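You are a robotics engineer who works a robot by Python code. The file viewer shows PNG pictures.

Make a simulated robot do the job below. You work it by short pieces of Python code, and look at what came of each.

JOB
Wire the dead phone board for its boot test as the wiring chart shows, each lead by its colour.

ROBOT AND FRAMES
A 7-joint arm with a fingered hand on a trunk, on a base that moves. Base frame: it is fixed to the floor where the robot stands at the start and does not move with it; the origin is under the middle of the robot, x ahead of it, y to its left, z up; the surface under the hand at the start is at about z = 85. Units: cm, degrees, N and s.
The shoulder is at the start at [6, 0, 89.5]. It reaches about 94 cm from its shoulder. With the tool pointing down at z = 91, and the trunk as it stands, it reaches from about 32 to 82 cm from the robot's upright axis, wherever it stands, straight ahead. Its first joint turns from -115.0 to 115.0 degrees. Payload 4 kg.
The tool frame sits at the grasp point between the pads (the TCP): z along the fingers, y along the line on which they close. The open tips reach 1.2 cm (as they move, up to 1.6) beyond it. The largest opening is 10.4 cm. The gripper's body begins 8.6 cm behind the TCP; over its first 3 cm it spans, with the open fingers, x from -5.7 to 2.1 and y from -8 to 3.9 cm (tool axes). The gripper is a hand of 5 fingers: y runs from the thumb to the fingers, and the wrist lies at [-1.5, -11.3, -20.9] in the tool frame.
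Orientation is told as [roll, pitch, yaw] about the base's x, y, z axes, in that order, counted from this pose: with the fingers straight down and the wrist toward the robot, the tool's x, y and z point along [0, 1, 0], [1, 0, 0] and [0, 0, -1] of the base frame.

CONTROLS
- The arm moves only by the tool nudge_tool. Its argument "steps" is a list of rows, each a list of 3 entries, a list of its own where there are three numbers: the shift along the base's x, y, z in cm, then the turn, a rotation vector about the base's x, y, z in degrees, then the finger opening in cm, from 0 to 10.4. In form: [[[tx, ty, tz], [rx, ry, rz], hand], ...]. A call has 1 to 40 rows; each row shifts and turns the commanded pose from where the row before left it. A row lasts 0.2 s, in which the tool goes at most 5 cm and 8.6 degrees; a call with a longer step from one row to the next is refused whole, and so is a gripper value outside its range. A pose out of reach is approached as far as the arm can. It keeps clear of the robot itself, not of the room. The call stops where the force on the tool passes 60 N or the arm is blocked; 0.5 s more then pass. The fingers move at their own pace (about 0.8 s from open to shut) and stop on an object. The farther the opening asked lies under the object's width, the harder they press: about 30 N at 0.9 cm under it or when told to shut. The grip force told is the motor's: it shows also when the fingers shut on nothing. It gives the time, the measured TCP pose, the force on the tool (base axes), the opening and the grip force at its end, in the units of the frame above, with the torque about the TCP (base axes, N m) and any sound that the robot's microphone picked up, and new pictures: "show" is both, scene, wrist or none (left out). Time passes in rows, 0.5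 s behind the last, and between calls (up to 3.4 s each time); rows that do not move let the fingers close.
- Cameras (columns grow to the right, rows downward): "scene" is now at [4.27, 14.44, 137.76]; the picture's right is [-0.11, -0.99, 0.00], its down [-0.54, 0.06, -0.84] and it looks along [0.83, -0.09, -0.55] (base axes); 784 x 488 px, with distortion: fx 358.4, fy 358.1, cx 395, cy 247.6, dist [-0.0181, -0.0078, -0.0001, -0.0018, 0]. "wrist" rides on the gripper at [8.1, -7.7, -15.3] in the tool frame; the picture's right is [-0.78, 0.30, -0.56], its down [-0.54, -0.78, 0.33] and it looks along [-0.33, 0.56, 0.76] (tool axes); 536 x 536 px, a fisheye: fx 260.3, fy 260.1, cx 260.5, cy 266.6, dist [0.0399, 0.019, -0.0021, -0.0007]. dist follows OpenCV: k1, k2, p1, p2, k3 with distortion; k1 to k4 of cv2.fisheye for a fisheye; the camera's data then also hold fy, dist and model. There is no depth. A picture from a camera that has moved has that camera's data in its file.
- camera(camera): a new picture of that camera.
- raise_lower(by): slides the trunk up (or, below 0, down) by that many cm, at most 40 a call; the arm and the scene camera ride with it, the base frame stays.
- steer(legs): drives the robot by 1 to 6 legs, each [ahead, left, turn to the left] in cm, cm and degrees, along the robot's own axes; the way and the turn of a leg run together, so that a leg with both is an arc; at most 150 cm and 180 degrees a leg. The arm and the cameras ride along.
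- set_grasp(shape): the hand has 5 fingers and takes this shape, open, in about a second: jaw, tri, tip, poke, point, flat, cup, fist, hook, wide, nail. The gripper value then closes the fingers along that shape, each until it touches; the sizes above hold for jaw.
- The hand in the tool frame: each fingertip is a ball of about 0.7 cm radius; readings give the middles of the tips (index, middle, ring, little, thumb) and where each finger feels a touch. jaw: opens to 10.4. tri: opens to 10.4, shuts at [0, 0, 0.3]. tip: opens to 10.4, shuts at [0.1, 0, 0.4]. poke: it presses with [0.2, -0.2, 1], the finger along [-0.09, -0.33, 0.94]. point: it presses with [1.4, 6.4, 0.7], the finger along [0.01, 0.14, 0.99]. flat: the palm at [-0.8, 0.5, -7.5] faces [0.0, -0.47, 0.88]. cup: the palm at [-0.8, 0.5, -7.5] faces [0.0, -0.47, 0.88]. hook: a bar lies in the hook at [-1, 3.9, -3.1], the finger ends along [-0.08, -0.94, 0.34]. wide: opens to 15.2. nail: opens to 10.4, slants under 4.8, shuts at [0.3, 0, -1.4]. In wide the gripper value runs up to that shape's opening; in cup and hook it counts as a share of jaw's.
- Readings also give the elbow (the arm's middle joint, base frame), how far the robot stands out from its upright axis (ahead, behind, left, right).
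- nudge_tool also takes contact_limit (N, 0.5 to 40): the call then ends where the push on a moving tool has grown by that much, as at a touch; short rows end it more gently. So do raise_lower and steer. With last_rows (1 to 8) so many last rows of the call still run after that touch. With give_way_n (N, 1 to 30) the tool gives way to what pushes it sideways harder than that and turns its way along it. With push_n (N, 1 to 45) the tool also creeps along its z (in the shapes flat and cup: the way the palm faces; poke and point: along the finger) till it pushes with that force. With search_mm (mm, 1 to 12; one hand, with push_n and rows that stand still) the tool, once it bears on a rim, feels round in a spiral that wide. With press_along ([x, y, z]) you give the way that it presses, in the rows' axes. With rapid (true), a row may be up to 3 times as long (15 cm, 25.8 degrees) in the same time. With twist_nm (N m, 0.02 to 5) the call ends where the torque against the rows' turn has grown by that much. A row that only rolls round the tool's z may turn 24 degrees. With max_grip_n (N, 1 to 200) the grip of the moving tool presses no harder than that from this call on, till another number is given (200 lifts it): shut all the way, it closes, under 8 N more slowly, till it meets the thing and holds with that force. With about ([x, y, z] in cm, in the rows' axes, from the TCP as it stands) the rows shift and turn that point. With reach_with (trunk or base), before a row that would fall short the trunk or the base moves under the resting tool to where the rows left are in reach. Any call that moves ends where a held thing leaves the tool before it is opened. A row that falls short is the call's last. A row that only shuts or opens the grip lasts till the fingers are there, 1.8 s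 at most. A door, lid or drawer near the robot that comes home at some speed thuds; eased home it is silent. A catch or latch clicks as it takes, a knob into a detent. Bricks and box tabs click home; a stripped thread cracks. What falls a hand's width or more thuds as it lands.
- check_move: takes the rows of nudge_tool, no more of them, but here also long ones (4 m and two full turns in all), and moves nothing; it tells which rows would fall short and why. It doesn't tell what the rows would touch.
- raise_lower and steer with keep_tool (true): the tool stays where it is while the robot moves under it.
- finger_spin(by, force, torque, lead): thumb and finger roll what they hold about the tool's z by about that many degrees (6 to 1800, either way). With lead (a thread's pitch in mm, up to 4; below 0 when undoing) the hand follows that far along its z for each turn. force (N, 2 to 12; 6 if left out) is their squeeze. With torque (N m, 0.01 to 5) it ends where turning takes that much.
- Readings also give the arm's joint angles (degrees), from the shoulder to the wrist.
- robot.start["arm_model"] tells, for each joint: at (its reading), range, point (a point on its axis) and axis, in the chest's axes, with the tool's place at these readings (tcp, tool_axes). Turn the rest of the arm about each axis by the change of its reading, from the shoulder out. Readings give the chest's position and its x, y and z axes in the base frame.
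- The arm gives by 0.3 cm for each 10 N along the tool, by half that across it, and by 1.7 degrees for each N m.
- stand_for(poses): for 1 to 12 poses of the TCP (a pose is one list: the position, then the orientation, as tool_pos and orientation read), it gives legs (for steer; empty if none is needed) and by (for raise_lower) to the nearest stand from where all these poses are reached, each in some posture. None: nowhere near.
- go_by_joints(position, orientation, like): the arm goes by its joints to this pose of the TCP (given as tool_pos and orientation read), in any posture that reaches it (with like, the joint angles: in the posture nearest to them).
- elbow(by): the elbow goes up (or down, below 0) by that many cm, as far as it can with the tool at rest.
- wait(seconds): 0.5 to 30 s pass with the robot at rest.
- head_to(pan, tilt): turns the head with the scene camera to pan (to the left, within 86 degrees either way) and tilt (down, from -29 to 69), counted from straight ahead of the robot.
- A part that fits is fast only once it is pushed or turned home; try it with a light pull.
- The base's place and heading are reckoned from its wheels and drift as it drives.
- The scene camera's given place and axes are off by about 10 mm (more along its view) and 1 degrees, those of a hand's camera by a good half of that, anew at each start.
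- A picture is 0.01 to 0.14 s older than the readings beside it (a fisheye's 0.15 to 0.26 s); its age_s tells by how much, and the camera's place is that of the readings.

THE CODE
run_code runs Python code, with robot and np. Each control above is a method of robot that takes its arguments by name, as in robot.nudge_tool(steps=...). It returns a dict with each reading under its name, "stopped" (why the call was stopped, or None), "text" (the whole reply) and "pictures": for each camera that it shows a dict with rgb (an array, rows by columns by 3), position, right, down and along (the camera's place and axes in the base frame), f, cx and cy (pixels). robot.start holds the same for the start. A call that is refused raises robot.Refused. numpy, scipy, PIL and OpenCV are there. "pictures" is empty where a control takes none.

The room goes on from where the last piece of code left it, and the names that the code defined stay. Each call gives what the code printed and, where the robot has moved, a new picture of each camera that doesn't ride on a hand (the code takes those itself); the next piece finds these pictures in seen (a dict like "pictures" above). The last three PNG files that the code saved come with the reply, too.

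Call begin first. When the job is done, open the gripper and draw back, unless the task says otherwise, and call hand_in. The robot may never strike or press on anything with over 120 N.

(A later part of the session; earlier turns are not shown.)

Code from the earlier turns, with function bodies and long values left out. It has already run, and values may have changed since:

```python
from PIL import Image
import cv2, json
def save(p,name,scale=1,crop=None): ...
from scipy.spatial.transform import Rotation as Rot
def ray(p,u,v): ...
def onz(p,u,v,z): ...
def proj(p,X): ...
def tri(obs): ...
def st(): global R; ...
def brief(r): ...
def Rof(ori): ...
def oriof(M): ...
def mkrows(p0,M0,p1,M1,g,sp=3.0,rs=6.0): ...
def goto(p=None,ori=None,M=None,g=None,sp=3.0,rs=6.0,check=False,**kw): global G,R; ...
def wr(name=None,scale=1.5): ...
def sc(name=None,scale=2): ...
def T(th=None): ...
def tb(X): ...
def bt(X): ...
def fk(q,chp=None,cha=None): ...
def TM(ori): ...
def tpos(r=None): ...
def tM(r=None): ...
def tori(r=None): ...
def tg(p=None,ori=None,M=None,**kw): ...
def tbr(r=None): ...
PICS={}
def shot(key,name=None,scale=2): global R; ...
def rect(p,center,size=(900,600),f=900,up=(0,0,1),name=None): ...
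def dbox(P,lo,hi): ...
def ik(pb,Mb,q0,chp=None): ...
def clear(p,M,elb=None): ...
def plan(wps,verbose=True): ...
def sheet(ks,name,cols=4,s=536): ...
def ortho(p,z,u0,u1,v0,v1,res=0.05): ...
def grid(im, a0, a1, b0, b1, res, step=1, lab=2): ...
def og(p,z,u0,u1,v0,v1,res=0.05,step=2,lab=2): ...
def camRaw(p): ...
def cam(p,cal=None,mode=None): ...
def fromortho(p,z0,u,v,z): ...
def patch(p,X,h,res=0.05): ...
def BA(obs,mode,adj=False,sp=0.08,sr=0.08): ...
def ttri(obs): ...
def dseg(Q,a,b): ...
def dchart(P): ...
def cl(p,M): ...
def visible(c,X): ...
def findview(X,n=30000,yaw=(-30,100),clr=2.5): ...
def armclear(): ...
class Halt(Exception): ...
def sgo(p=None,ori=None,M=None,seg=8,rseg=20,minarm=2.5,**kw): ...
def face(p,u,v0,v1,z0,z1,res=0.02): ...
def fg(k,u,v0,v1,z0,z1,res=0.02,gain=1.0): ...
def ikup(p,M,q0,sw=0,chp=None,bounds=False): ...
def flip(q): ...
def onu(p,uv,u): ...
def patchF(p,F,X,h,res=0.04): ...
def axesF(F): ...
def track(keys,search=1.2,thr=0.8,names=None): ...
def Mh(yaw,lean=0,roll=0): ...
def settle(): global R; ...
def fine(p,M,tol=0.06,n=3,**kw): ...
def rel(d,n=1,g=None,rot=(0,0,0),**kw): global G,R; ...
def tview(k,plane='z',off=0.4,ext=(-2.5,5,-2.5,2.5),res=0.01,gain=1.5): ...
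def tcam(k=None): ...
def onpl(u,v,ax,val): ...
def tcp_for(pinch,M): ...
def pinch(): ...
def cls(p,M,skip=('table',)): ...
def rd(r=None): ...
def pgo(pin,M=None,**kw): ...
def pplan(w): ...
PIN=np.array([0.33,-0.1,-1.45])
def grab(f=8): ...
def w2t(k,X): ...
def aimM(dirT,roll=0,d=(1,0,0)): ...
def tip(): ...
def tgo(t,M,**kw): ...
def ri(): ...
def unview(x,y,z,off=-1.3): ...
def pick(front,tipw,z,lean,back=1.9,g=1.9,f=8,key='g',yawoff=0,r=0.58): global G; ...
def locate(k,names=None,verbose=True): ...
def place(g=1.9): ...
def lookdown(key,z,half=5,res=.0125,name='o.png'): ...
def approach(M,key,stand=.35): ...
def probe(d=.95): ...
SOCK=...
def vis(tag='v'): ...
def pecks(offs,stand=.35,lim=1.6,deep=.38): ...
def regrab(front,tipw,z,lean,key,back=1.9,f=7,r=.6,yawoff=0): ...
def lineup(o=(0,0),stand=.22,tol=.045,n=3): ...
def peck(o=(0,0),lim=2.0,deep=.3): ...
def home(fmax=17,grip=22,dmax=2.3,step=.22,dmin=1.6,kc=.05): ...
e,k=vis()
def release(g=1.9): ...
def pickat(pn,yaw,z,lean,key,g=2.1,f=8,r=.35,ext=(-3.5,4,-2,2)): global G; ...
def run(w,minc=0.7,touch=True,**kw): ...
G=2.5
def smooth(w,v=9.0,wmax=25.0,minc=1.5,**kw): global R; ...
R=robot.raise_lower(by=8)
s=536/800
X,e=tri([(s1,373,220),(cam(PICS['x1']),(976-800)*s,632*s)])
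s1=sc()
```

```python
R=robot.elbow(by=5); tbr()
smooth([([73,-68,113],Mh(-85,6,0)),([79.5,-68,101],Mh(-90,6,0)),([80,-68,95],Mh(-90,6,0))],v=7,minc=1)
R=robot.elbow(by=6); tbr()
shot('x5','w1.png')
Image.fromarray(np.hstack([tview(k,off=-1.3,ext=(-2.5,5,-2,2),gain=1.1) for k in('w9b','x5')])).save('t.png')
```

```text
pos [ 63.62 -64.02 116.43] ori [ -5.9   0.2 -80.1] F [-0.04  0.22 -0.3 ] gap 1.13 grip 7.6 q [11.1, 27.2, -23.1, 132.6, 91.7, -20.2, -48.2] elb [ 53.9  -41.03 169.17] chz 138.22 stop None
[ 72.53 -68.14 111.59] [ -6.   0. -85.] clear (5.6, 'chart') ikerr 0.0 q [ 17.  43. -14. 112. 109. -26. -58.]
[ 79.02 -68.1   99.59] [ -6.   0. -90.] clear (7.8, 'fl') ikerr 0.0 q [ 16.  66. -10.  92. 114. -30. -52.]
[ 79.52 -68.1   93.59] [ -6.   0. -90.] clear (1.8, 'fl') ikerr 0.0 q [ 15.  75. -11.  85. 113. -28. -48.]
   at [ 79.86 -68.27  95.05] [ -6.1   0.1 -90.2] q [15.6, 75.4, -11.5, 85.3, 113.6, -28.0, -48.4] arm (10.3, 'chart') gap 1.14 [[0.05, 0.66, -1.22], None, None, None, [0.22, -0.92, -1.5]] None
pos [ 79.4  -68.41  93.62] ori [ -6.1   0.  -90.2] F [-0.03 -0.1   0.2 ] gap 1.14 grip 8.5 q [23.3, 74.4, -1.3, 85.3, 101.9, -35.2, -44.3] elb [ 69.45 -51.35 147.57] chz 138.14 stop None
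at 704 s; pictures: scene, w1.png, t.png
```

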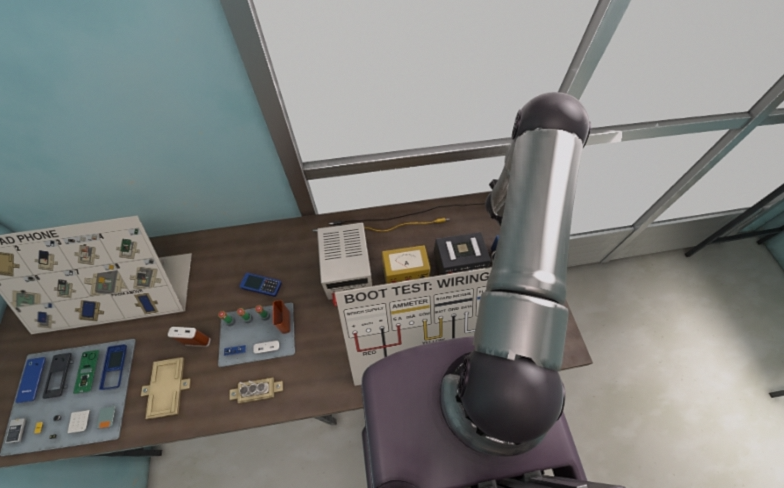

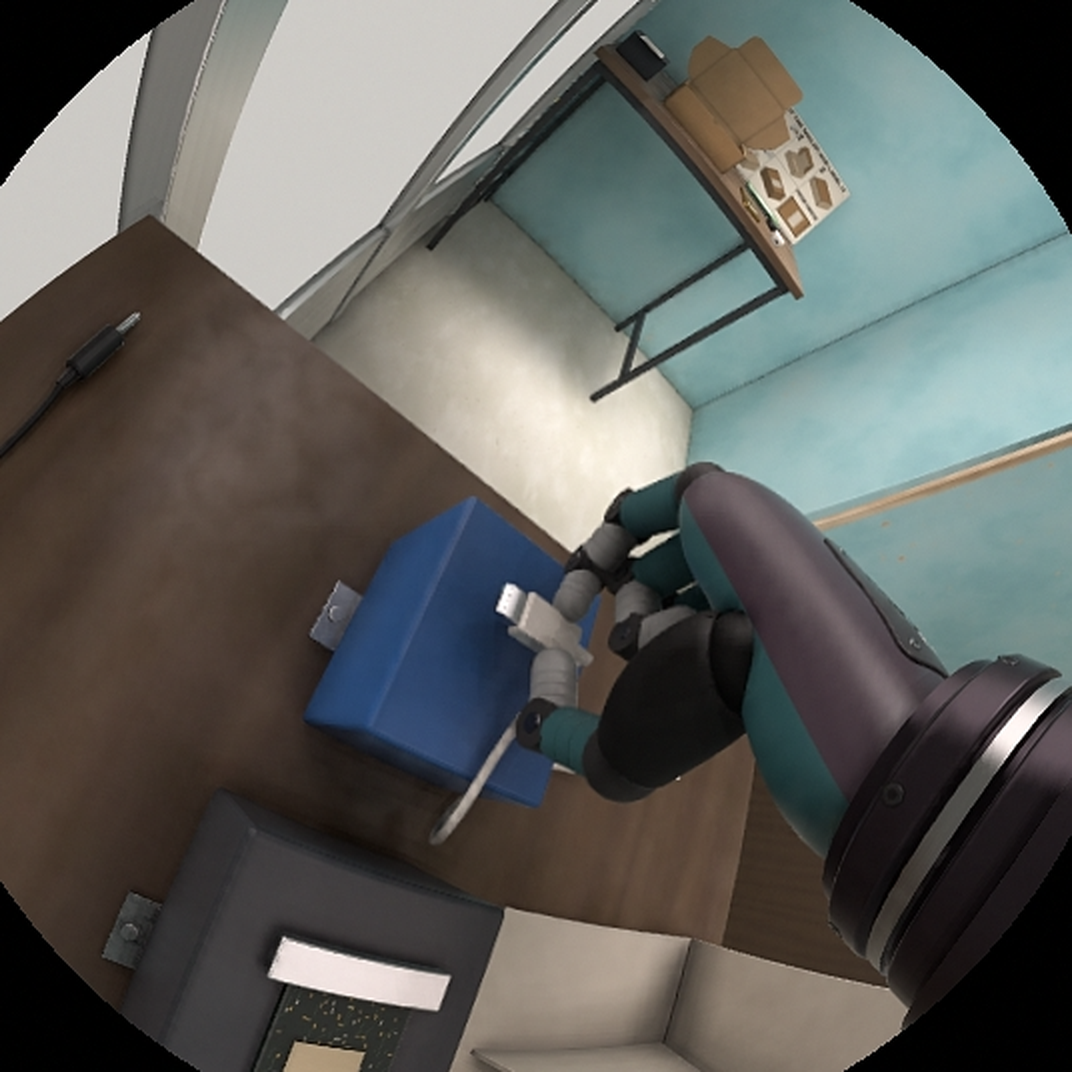

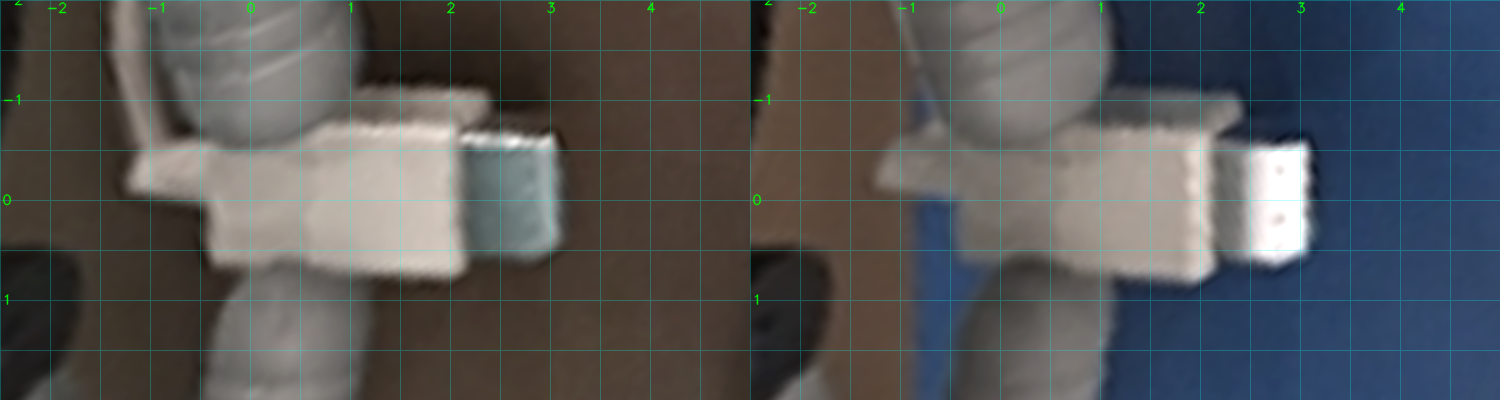

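```python
S=np.array(SOCK['PHONE']); tipT=np.array([3.18,-0.11,-1.35]); dirT=np.array([.994,.012,-.105]); dirT/=np.linalg.norm(dirT)
M=aimM(dirT,0); print(oriof(M),cls(S+[1.2,0,0]-M@tipT,M))
def tpin(t,M): return np.array(t)-M@tipT+M@PIN
run([(tpin(S+[-.6,0,6.3],M),M)],minc=1)
shot('x6')
run([(tpin(S+[-.5,0,0.1],M),M)],minc=1)
e,k=vis(); print(e,tip()-S); locate(k); save(PICS[k],'w1.png',2)
Image.fromarray(np.hstack([tview(kk,off=-1.3,ext=(-2.5,5,-2,2),gain=1.1) for kk in('x6',k)])).save('t.png')
```

```text
[ -6.03   0.04 -89.31] {'fl': 0.5}
[ 72.49 -70.31  93.93] [ -6.   0. -89.] clear (2.0, 'fl') ikerr 0.0 q [ 24.  72.  -8.  97.  86. -28. -28.]
   at [ 73.03 -70.19  95.7 ] q [23.3, 71.6, -9.0, 97.2, 85.5, -26.4, -26.8] arm (5.3, 'chart') gap 1.14
[ 72.59 -70.31  87.73] [ -6.   0. -89.] clear (2.1, 'fl') ikerr 0.0 q [ 23.  82.  -9.  89.  84. -27. -23.]
pos [ 72.53 -70.21  87.28] ori [ -5.8  -0.4 -89.1] F [0.06 0.19 0.2 ] gap 1.08 grip 7.8 q [23.2, 82.8, -8.7, 88.6, 82.6, -27.3, -21.6] elb [ 70.15 -51.7  142.47] chz 138.14 stop None
time_s: 711.2
tool_pos: [89.16, -47.34, 87.28]
orientation: [-5.8, -0.4, -73.0]
wrist_force: [0.0, 0.2, 0.2]
torque: [0.03, 0.01, -0.01]
finger_gap: 1.08
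gripper_force: 7.8
shape: nail
fingertips: [[0.28, 1.2, -1.38], [-0.83, -0.21, -5.89], [-2.56, -0.45, -6.44], [-3.67, -0.54, -7.03], [0.25, -1.35, -1.68]]
touch: [[0.22, 0.72, -1.19], -, -, -, [0.17, -0.88, -1.49]]
joint angles: [23.2, 82.8, -8.7
Traceback (most recent call last):
  File "code91", line 7, in <module>
    run([(tpin(S+[-.5,0,0.1],M),M)],minc=1)
    ~~~^^^^^^^^^^^^^^^^^^^^^^^^^^^^^^^^^^^^
  File "code83", line 7, in run
    pgo(p,m,**(dict(kw,contact_limit=3) if touch else kw)); print('   at',pinch(),'q',R['joint angles'],'arm',armclear(),'gap',R['finger_gap'])
    ~~~^^^^^^^^^^^^^^^^^^^^^^^^^^^^^^^^^^^^^^^^^^^^^^^^^^^
  File "code41", line 4, in pgo
    return sgo(tcp_for(pin,M),M=M,**kw)
  File "code21", line 15, in sgo
    tbr(); print(R['text'][:400]); raise Halt(f'err {err:.1f} rot {re:.1f} arm {armclear()}')
                                   ^^^^^^^^^^^^^^^^^^^^^^^^^^^^^^^^^^^^^^^^^^^^^^^^^^^^^^^^^^
Halt: err 0.5 rot 0.5 arm (2.2, 'chart')
at 711 s; pictures: scene
```

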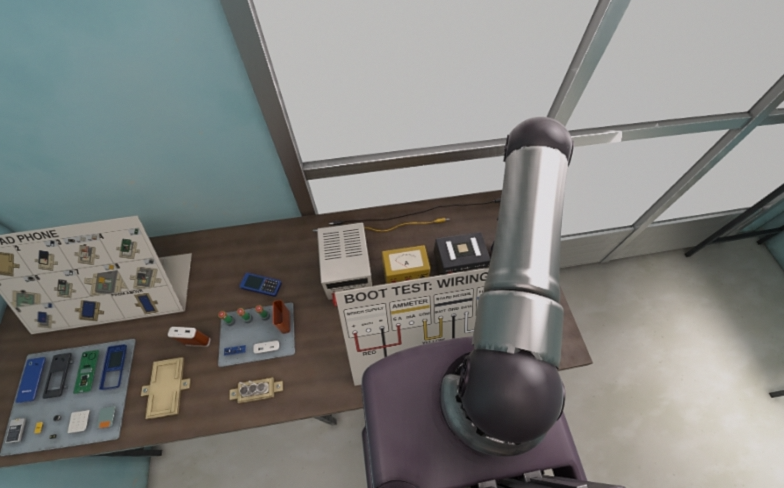

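```python
print(tpos(),tori(),tip()-S,G)
```

```text
[ 72.53 -70.21  87.28] [ -5.8  -0.4 -89.1] [-0.56  0.12 -0.34] 0
at 711 s; pictures: none, as the robot has not moved
```

```python
e,k=vis(); print(e,k, armclear(), R['joint angles'])
k=lineup((0,0.1),stand=.4)
p=PICS[k]
a=cv2.resize(p['rgb'][130:400,130:400],None,fx=3.4,fy=3.4,interpolation=cv2.INTER_CUBIC)
save(p,'w.png',2)
Image.fromarray(np.vstack([tview(k,off=-1.35,ext=(-2.5,5,-2,2),gain=1.3)])).save('t.png')
Image.fromarray(fg(k,76.39,-73.5,-66.5,85.5,92.5,0.01,1.4)).save('f.png')
```

```text
[-0.58  0.1  -0.34] v15 (2.4, 'chart') [23.4, 82.7, -8.5, 88.3, 84.1, -27.6, -23.6]
  lined [-0.51 -0.07 -0.1 ] v18
at 716 s; pictures: scene, w.png, t.png, f.png
```

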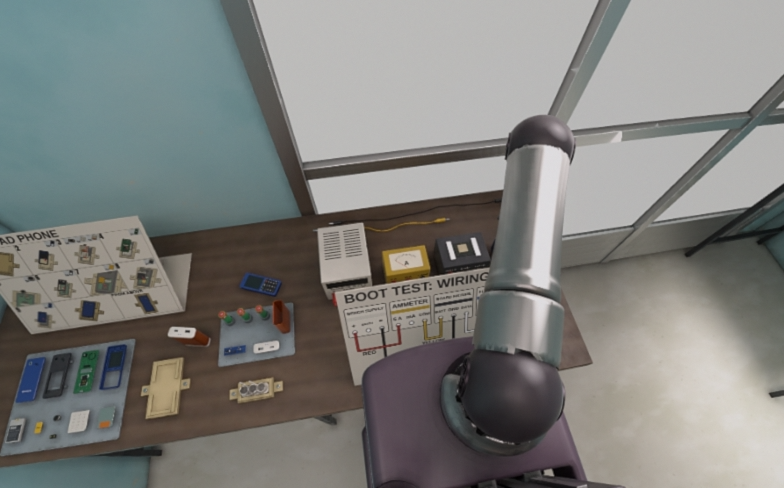

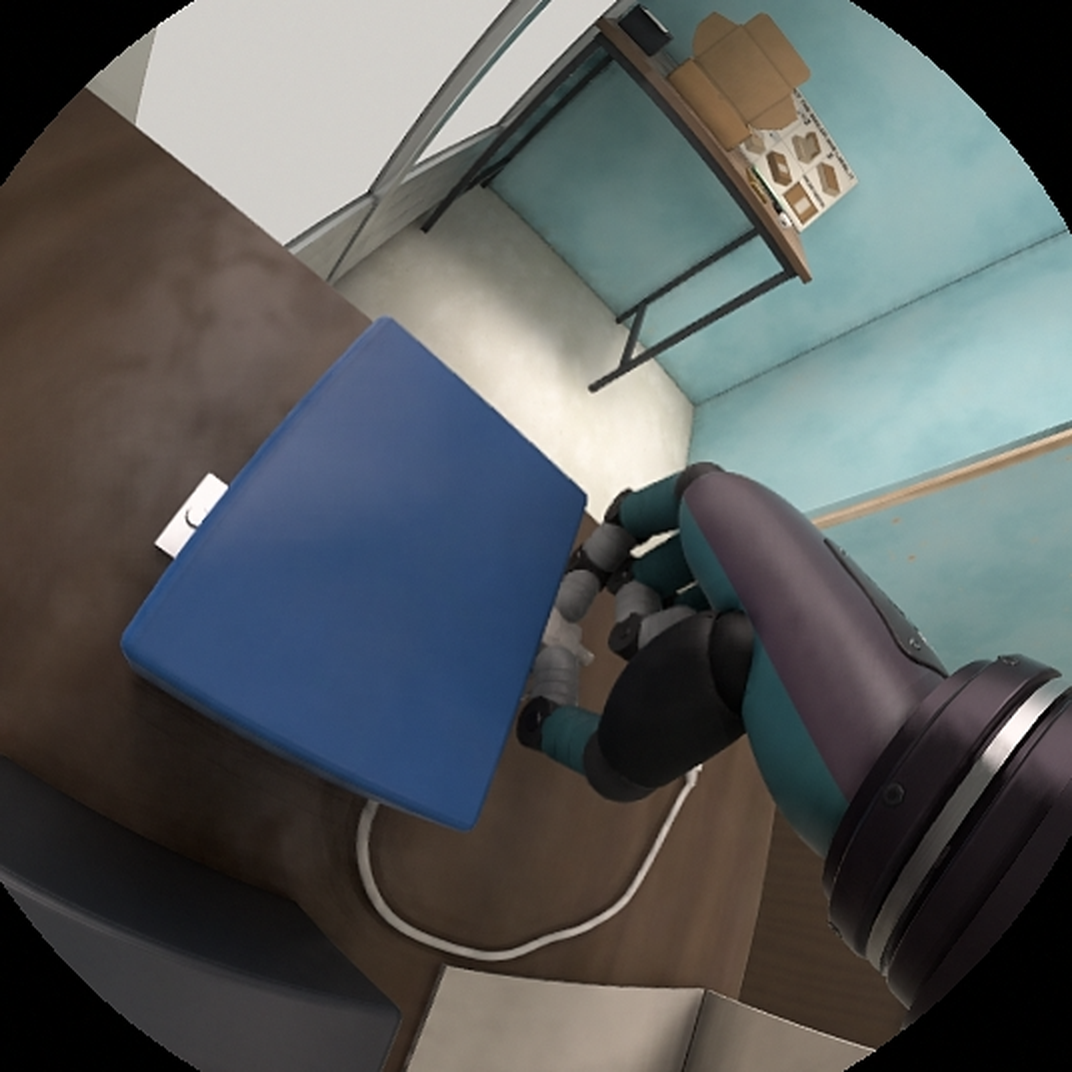

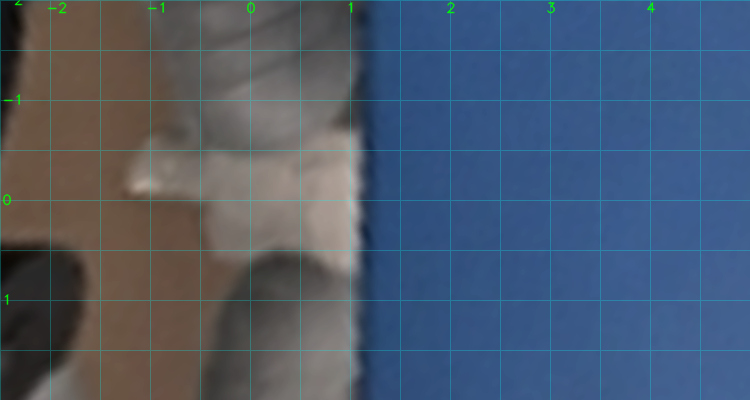

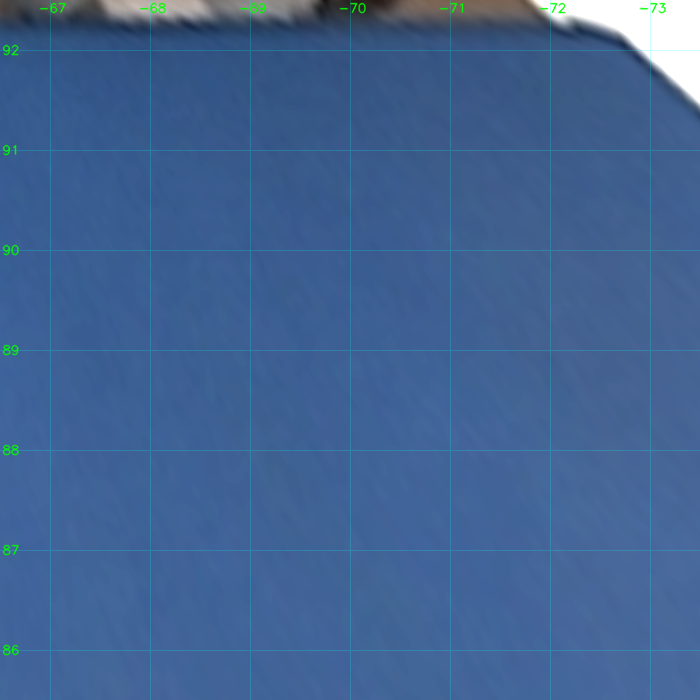

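```python
print(tip()-S, tori(), armclear())
ok=peck((0,0.1)); ri(); print(tori(),armclear())
```

```text
[-0.48  0.11  0.2 ] [ -6.5  -0.4 -89.2] (2.5, 'chart')
  lined [-0.11  0.02  0.02] v21
peck (0, 0.1) vis [0.13 0.1  0.19] read [0.13 0.1  0.19] F [-0.32 -0.74 -0.4 ] stop True v22
  tip-S [0.13 0.1  0.19] F [-0.4   0.07  0.08] gap 1.05 grip 7.7 touch [[0.3, 0.83, -1.31], None, None, None, [0.16, -0.82, -1.51]] | None []
[ -6.3  -0.2 -89.1] (3.0, 'chart')
at 723 s; pictures: scene
```

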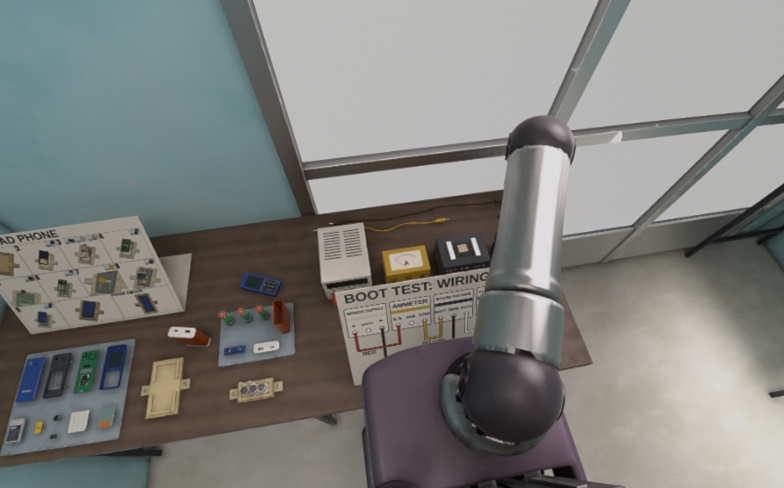

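```python
U=bt([1,0,0]).tolist()
rel([0,0,0],4,push_n=4,search_mm=4,press_along=U,max_grip_n=11); print(R['text'][:900]); ri(); print(tori())
shot('u1'); Image.fromarray(np.vstack([tview(k,off=-1.35,ext=(-2.5,5,-2,2),gain=1.3) for k in ('v18','u1')])).save('t.png')
```

```text
time_s: 739.6
tool_pos: [90.29, -47.16, 87.96]
orientation: [-6.0, -0.4, -73.0]
wrist_force: [-2.4, -0.2, 0.4]
mean force: [-2.43, -0.49, 0.42]
torque: [-0.03, -0.06, 0.02]
finger_gap: 0.97
gripper_force: 11.0
shape: nail
fingertips: [[0.24, 1.21, -1.27], [-0.83, -0.21, -5.89], [-2.56, -0.45, -6.44], [-3.67, -0.54, -7.03], [0.18, -1.37, -1.46]]
touch: [[0.22, 0.67, -1.22], -, -, -, [0.29, -0.98, -1.47]]
joint angles: [23.8, 82.0, -7.6, 87.4, 85.8, -28.3, -26.0]
elbow: [81.62, -30.64, 143.08]
joints allow a turn about the tool's z of: [290.0, -200.0]
the tool went since the first touch: [0.28, -0.04, 0.25]
trunk travel left (down, up): [-96.2, 2.8]
robot x, y, heading: [41.65, -27.5, 15.3]
stands out: [47.1, 27.6, 27.6, 37.8]
chest position: [41.86, -27.12, 138.14]
chest axes: [[0.964, 0.2658, -0.0014], [-0.2658, 0.964, 0.0002], [0.0014, 0.0002, 1.0]]
head pan, tilt: [-10.0, 59.9]
  tip-S [ 0.58 -0.02  0.33] F [-2.47  0.2   0.42] gap 0.97 grip 11.0 touch [[0.22, 0.67, -1.22], None, None, None, [0.29, -0.98, -1.47]] | None []
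[ -6.   -0.4 -89.1]
at 740 s; pictures: scene, t.png
```

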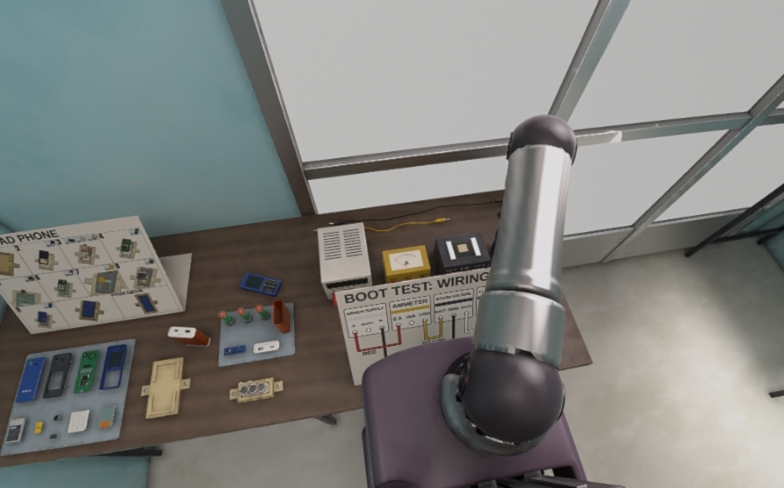

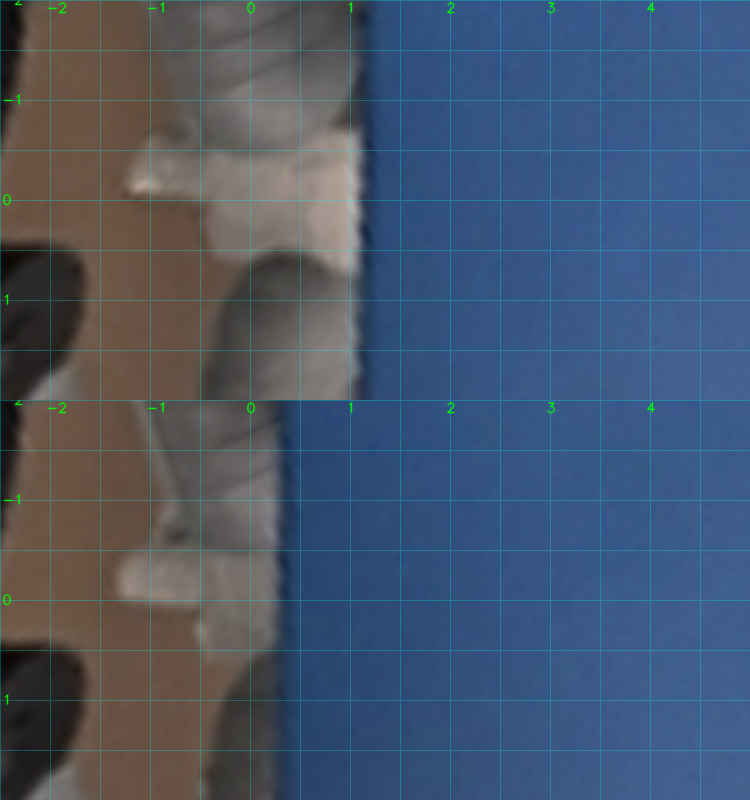

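```python
def wig(d):
    rel(d,2); rel([0,0,0],3); print(d, 'tip-S',tip()-S,'F',tb(R['mean force']),'T',tb(R['torque']),'gap',R['finger_gap'])
wig([0,0,0]); wig([0,.2,0]); wig([0,-.4,0]); wig([0,.2,0]); wig([0,0,-.2]); wig([0,0,.2])
```

```text
[0, 0, 0] tip-S [ 0.58 -0.05  0.36] F [-2.21  1.07  0.46] T [-0.06 -0.05  0.05] gap 0.98
[0, 0.2, 0] tip-S [0.45 0.17 0.54] F [-2.24 -1.02 -0.24] T [-0.02 -0.01  0.  ] gap 0.98
[0, -0.4, 0] tip-S [ 0.47 -0.13  0.4 ] F [-1.91  1.55  0.19] T [-0.01 -0.03  0.06] gap 0.98
[0, 0.2, 0] tip-S [ 0.5  -0.07  0.4 ] F [-2.19  0.57  0.66] T [ 0.01 -0.01  0.03] gap 0.98
[0, 0, -0.2] tip-S [ 0.49 -0.08  0.28] F [-4.38  0.59  1.28] T [ 0.01 -0.04  0.05] gap 0.98
[0, 0, 0.2] tip-S [ 0.46 -0.05  0.33] F [-3.64  0.46  0.44] T [ 0.03 -0.07  0.04] gap 0.98
at 748 s; pictures: scene
```

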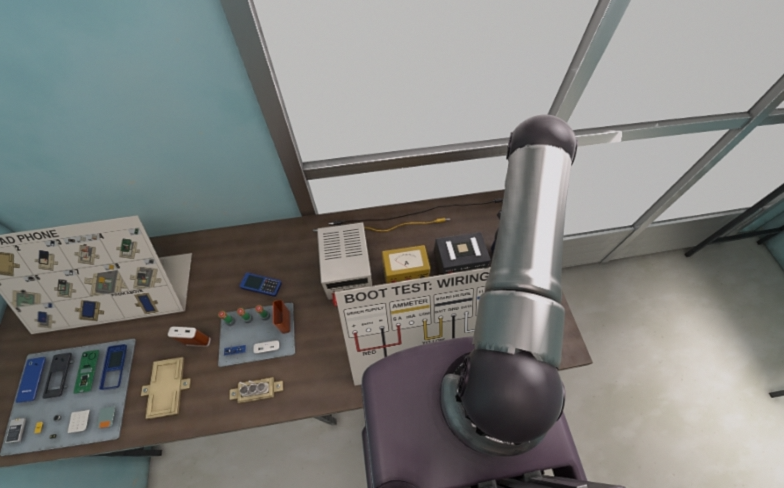

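```python
rel([0,0,0],1,max_grip_n=8)
for i in range(3):
    rel([-.3,0,0],2); rel([0,0,0],2); print(tip()-S,tb(R['mean force']),armclear())
rel([0,0,5],6); settle(); ri(); print(armclear())
shot('u2'); 
Image.fromarray(np.vstack([tview(k,off=-1.35,ext=(-2.5,5,-2,2),gain=1.1) for k in ('x6','u2')])).save('t.png')
save(PICS['u2'],'w.png',2)
```

```text
[0.37 0.02 0.45] [2.33 1.13 0.06] (3.1, 'chart')
[-0.   -0.09  0.38] [-0.05 -0.03 -0.17] (2.8, 'chart')
[-0.35  0.03  0.38] [ 0.25 -0.11 -0.12] (2.5, 'chart')
  tip-S [-0.32  0.03  5.36] F [ 0.02 -0.05  0.12] gap 0.99 grip 7.5 touch [[0.23, 0.72, -1.07], None, None, None, [0.2, -0.88, -1.24]] | None []
(4.6, 'chart')
at 755 s; pictures: scene, t.png, w.png
```

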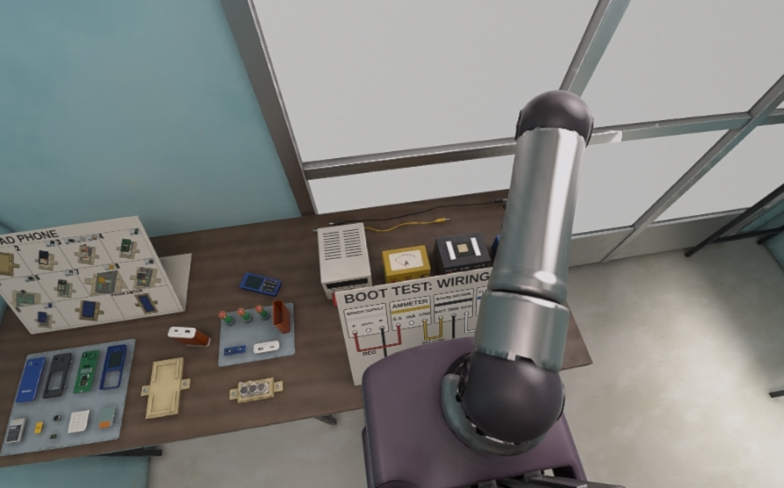

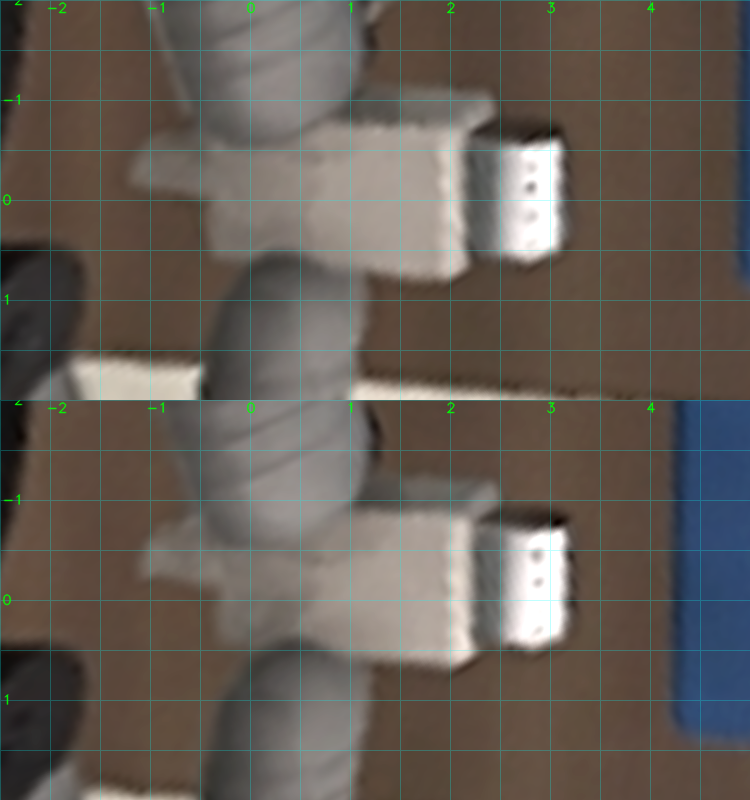

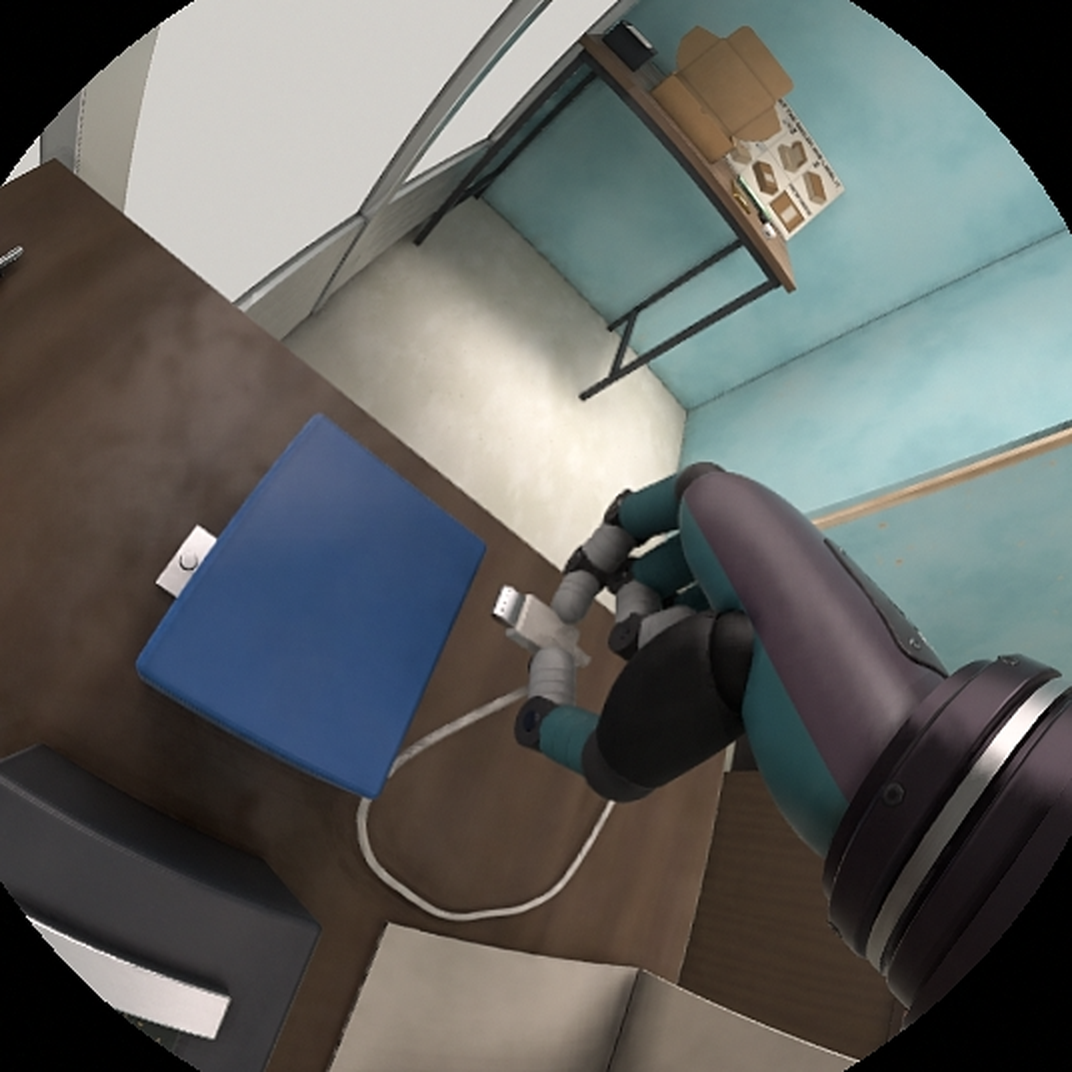

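```python
print(R['fingertips'])
def line2(o,stand,tol=.05,n=4):
    for i in range(n):
        e=tip()-S; d=np.array([-stand-e[0],o[0]-e[1],o[1]-e[2]])
        if np.hypot(d[1],d[2])<tol and abs(d[0])<.12: break
        k=max(1,int(np.ceil(np.linalg.norm(d)/.8)))
        rel(d,k,**(dict(contact_limit=3) if k>1 else {})); settle()
    print('  lined',tip()-S,tori())
rel([-.15,0,0],1)
line2((-.02,.36),.4)
rel([1.0,0,0],12,contact_limit=3.5); ri(); rel([0,0,0],2); ri()
```

```text
[[0.35, 1.21, -1.26], [-0.83, -0.21, -5.89], [-2.56, -0.45, -6.44], [-3.67, -0.54, -7.03], [0.37, -1.42, -1.56]]
  lined [-0.41  0.01  0.27] [ -6.   -0.4 -89.1]
  tip-S [0.37 0.11 0.49] F [-3.2  -1.36  0.7 ] gap 0.95 grip 8.6 touch [[0.35, 0.7, -1.11], None, None, None, [0.22, -0.92, -1.15]] | None []
  tip-S [0.4  0.08 0.5 ] F [-3.27 -1.31  0.61] gap 0.91 grip 7.8 touch [[0.34, 0.73, -1.04], None, None, None, [0.12, -0.88, -1.19]] | None []
at 765 s; pictures: scene
```

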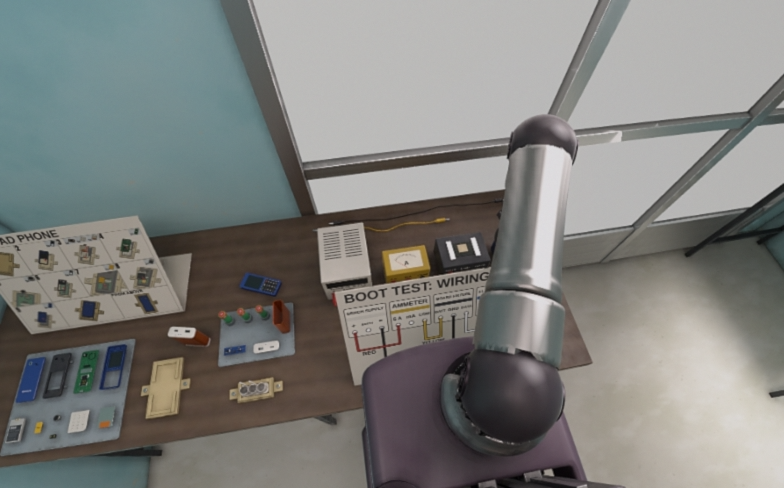

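```python
home(fmax=10,grip=18,dmax=1.6,step=.16,dmin=.95)
print(R['fingertips'],R.get('touch'),tori())
shot('u3'); save(PICS['u3'],'w.png',2)
```

```text
d [0.47 0.03 0.41] F [-4.6  -1.07  1.11] T [ 0.01 -0.05 -0.02] gap 0.85 []
  d [ 0.55 -0.14  0.54] F [-6.23 -0.31  0.96] T [-0.   -0.04 -0.02] gap 0.85 []
  d [ 0.72 -0.04  0.54] F [-8.12 -1.17  0.46] T [-0.02 -0.08  0.  ] gap 0.85 []
  d [ 0.85 -0.21  0.45] F [-9.29  0.54  1.69] T [-0.01 -0.12  0.05] gap 0.85 []
  d [ 0.89 -0.13  0.64] F [-10.08   0.31   0.77] T [ 0.04 -0.08  0.05] gap 0.84 []
  d [ 1.15 -0.13  0.64] F [-7.91 -0.56  0.99] T [ 0.03 -0.05 -0.01] gap 0.82 []
  d [ 1.21 -0.1   0.66] F [-8.88  1.22  1.51] T [ 0.01 -0.09  0.03] gap 0.82 []
  d [1.26 0.04 0.62] F [-9.09  0.26  1.  ] T [ 0.02 -0.07  0.04] gap 0.82 []
  d [1.58 0.07 0.76] F [-8.61  0.25  1.27] T [-0.01 -0.03 -0.02] gap 0.82 []
  d [ 1.75 -0.01  0.78] F [-7.58  1.33  0.63] T [-0.01 -0.11 -0.02] gap 0.81 []
[[0.38, 1.16, -1.26], [-0.77, -0.2, -5.9], [-2.56, -0.45, -6.44], [-3.67, -0.54, -7.03], [0.43, -1.39, -1.48]] [[0.0, 0.68, -0.66], None, None, None, [0.06, -0.89, -0.73]] [ -6.1  -0.3 -89.2]
at 779 s; pictures: scene, w.png
```

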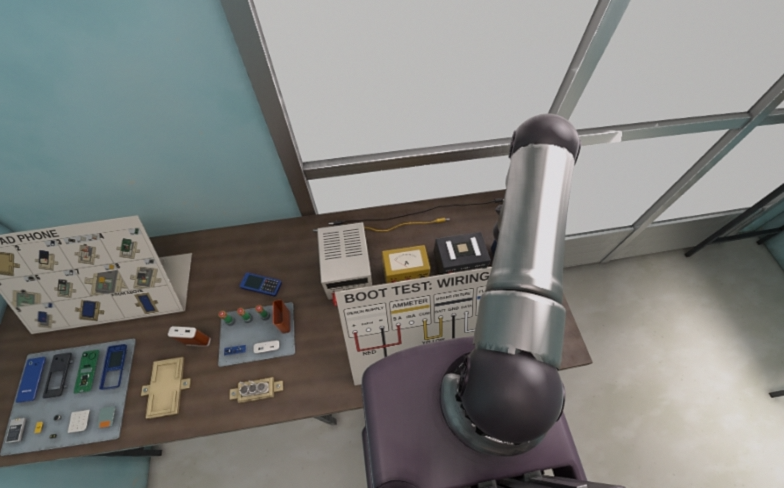

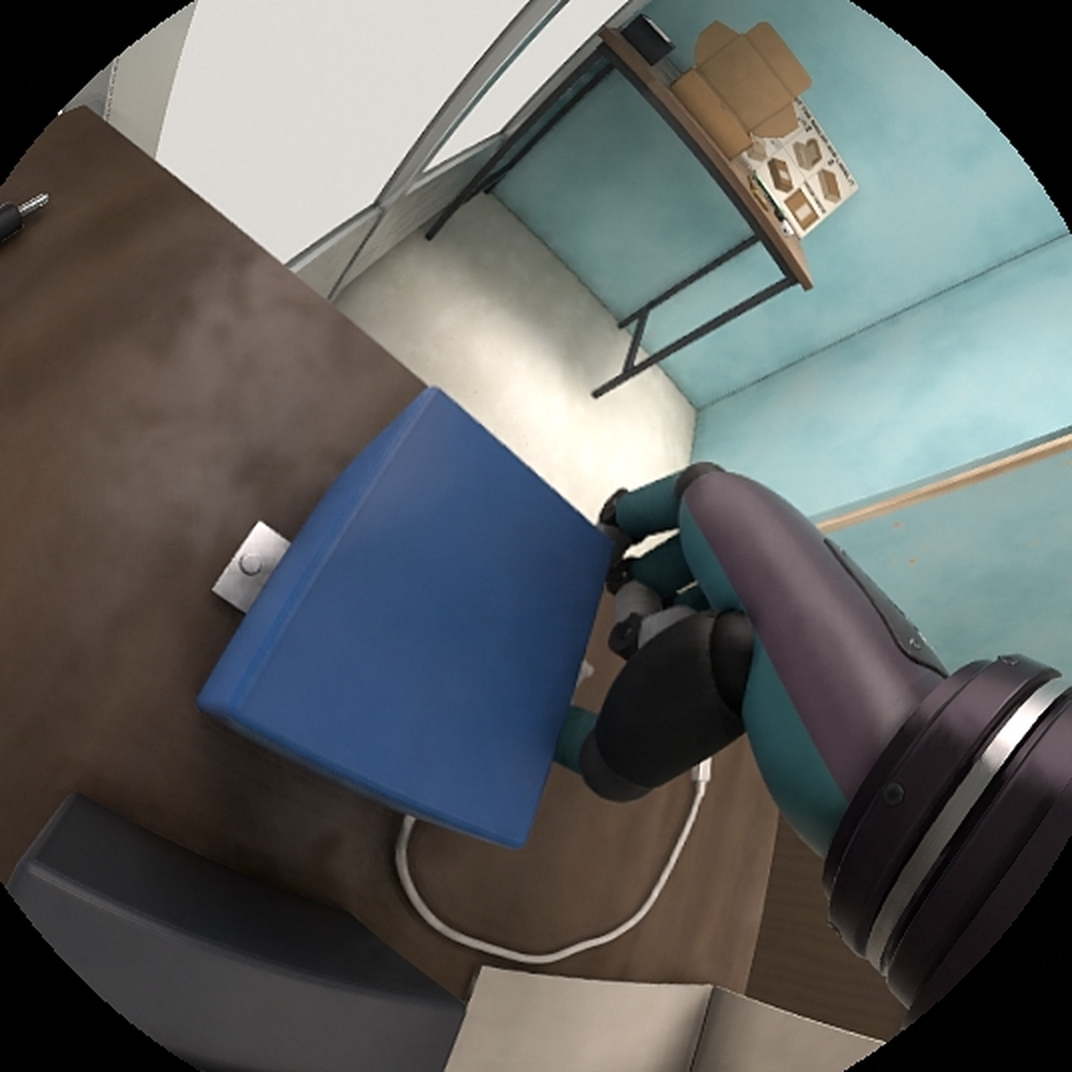

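```python
Image.fromarray(np.vstack([tview(k,off=-1.35,ext=(-3,2,-2,1.5),gain=1.6) for k in ('u2','u1','u3')])).save('t.png')
pt,Mt=locate('u3'); print(pt+Mt@tipT-S, tip()-S)
```

```text
[ 1.75 -0.01  0.78] [ 1.75 -0.01  0.78]
at 779 s; pictures: t.png
```

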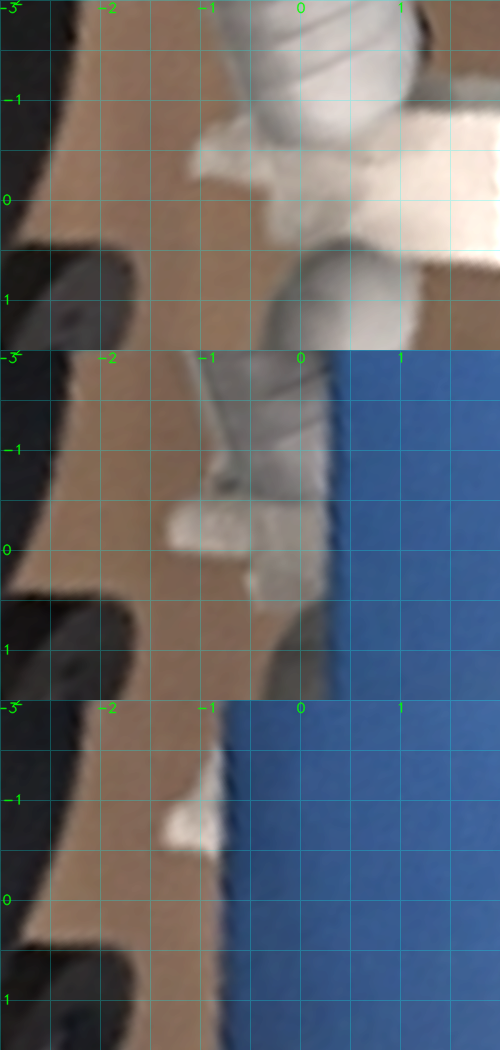

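```python
release(g=2.3)
rel([0,0,3],5,contact_limit=3); ri()
rel([0,0,5],4); print(armclear(), R['joint angles'])
M=tM(); p=pinch(); print(p)
pplan([(p+[-4,0,3],M),(p+[-7,0,4],M)])
shot('u4'); save(PICS['u4'],'w.png',2)
```

```text
tip-S [1.74 0.02 0.79] F [-4.27  0.03  0.34] gap 0.81 grip 18.8 touch [[0.0, 0.74, -0.67], None, None, None, [0.1, -0.85, -0.68]] | None []
  tip-S [ 1.7  -0.01  0.78] F [0.52 2.01 1.34] gap 0.81 grip 18.5 touch [[0.12, 0.57, -0.66], None, None, None, [0.1, -0.98, -0.74]] | None []
  tip-S [ 1.72 -0.02  0.79] F [0.4  0.27 0.43] gap 2.3 grip 0.0 touch None | None []
  tip-S [ 1.3  -0.11  0.79] F [-0.08  0.44  0.3 ] gap 2.3 grip 0.0 touch None | None []
  tip-S [ 1.46 -0.1   3.94] F [ 0.38 -0.11 -0.1 ] gap 2.3 grip 0.1 touch None | None []
(8.1, 'chart') [25.3, 68.2, -5.4, 96.2, 91.6, -30.0, -36.0]
[ 74.87 -70.36  98.07]
[ 70.39 -70.47  99.66] [ -6.  -0. -89.] clear (4.0, 'chart') ikerr 0.0 q [ 26.  62.  -8. 105.  84. -28. -29.]
[ 67.39 -70.47 100.66] [ -6.  -0. -89.] clear (3.5, 'chart') ikerr 0.0 q [ 27.  60.  -9. 111.  76. -28. -22.]
at 787 s; pictures: scene, w.png
```

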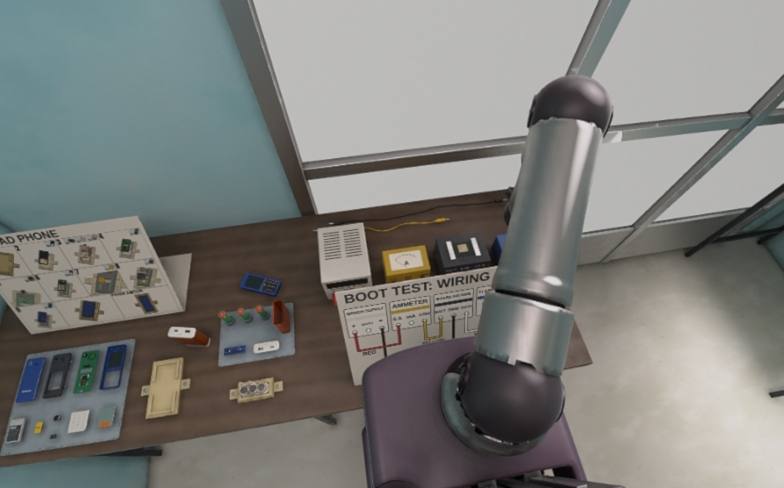

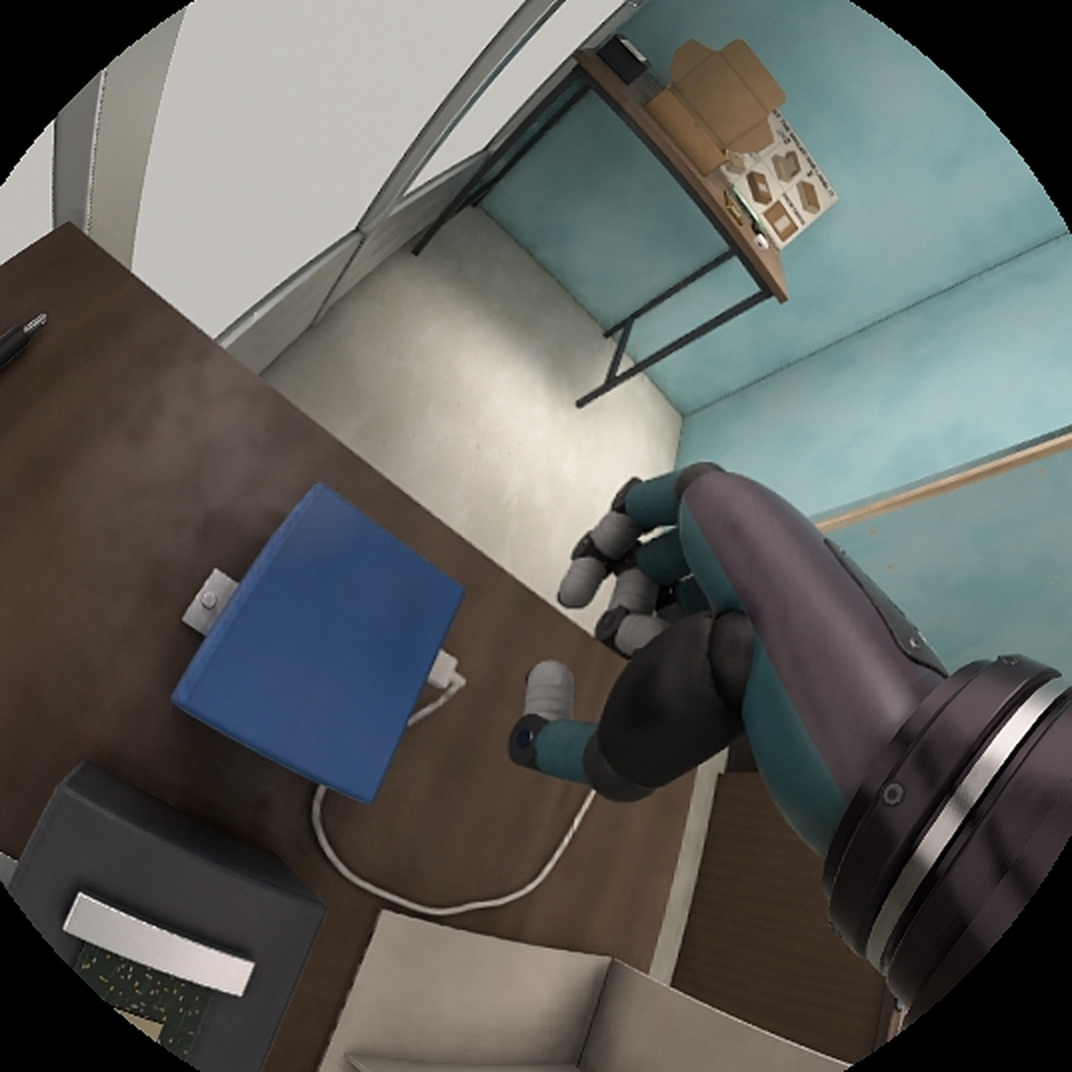

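```python
run([(p+[-4,0,3],M),(p+[-9,-1,3],M)],minc=1.5)
shot('u5'); pt,Mt=locate('u5'); print(cam(PICS['u5'])['position'], tb(cam(PICS['u5'])['position']))
save(PICS['u5'],'w.png',2)
Image.fromarray(og(cam(PICS['u5']),89.0,70,79,-75,-66,0.0125,1,1)).save('o.png')
Image.fromarray(og(cam(PICS['u5']),85.3,52,80,-80,-54,0.03,1,1)).save('o2.png')
```

```text
[ 70.39 -70.47  99.66] [ -6.  -0. -89.] clear (4.0, 'chart') ikerr 0.0 q [ 26.  62.  -8. 105.  84. -28. -29.]
[ 65.39 -71.47  99.66] [ -6.  -0. -89.] clear (3.3, 'chart') ikerr 0.0 q [ 31.  61.  -8. 112.  67. -28. -16.]
   at [ 70.75 -70.33 101.06] q [24.8, 62.3, -9.1, 105.5, 84.1, -26.8, -28.5] arm (8.8, 'chart') gap 2.3
   at [ 65.88 -71.35 101.03] q [28.9, 61.5, -10.3, 111.6, 67.3, -26.5, -14.8] arm (8.2, 'chart') gap 2.3
  loc u5 1 adj [-0.  0. -0.] [ 0.  0. -0.] res 0.0
[ 90.95 -39.66 114.13] [ 76.38 -63.33 114.13]
at 793 s; pictures: scene, w.png, o.png, o2.png
```

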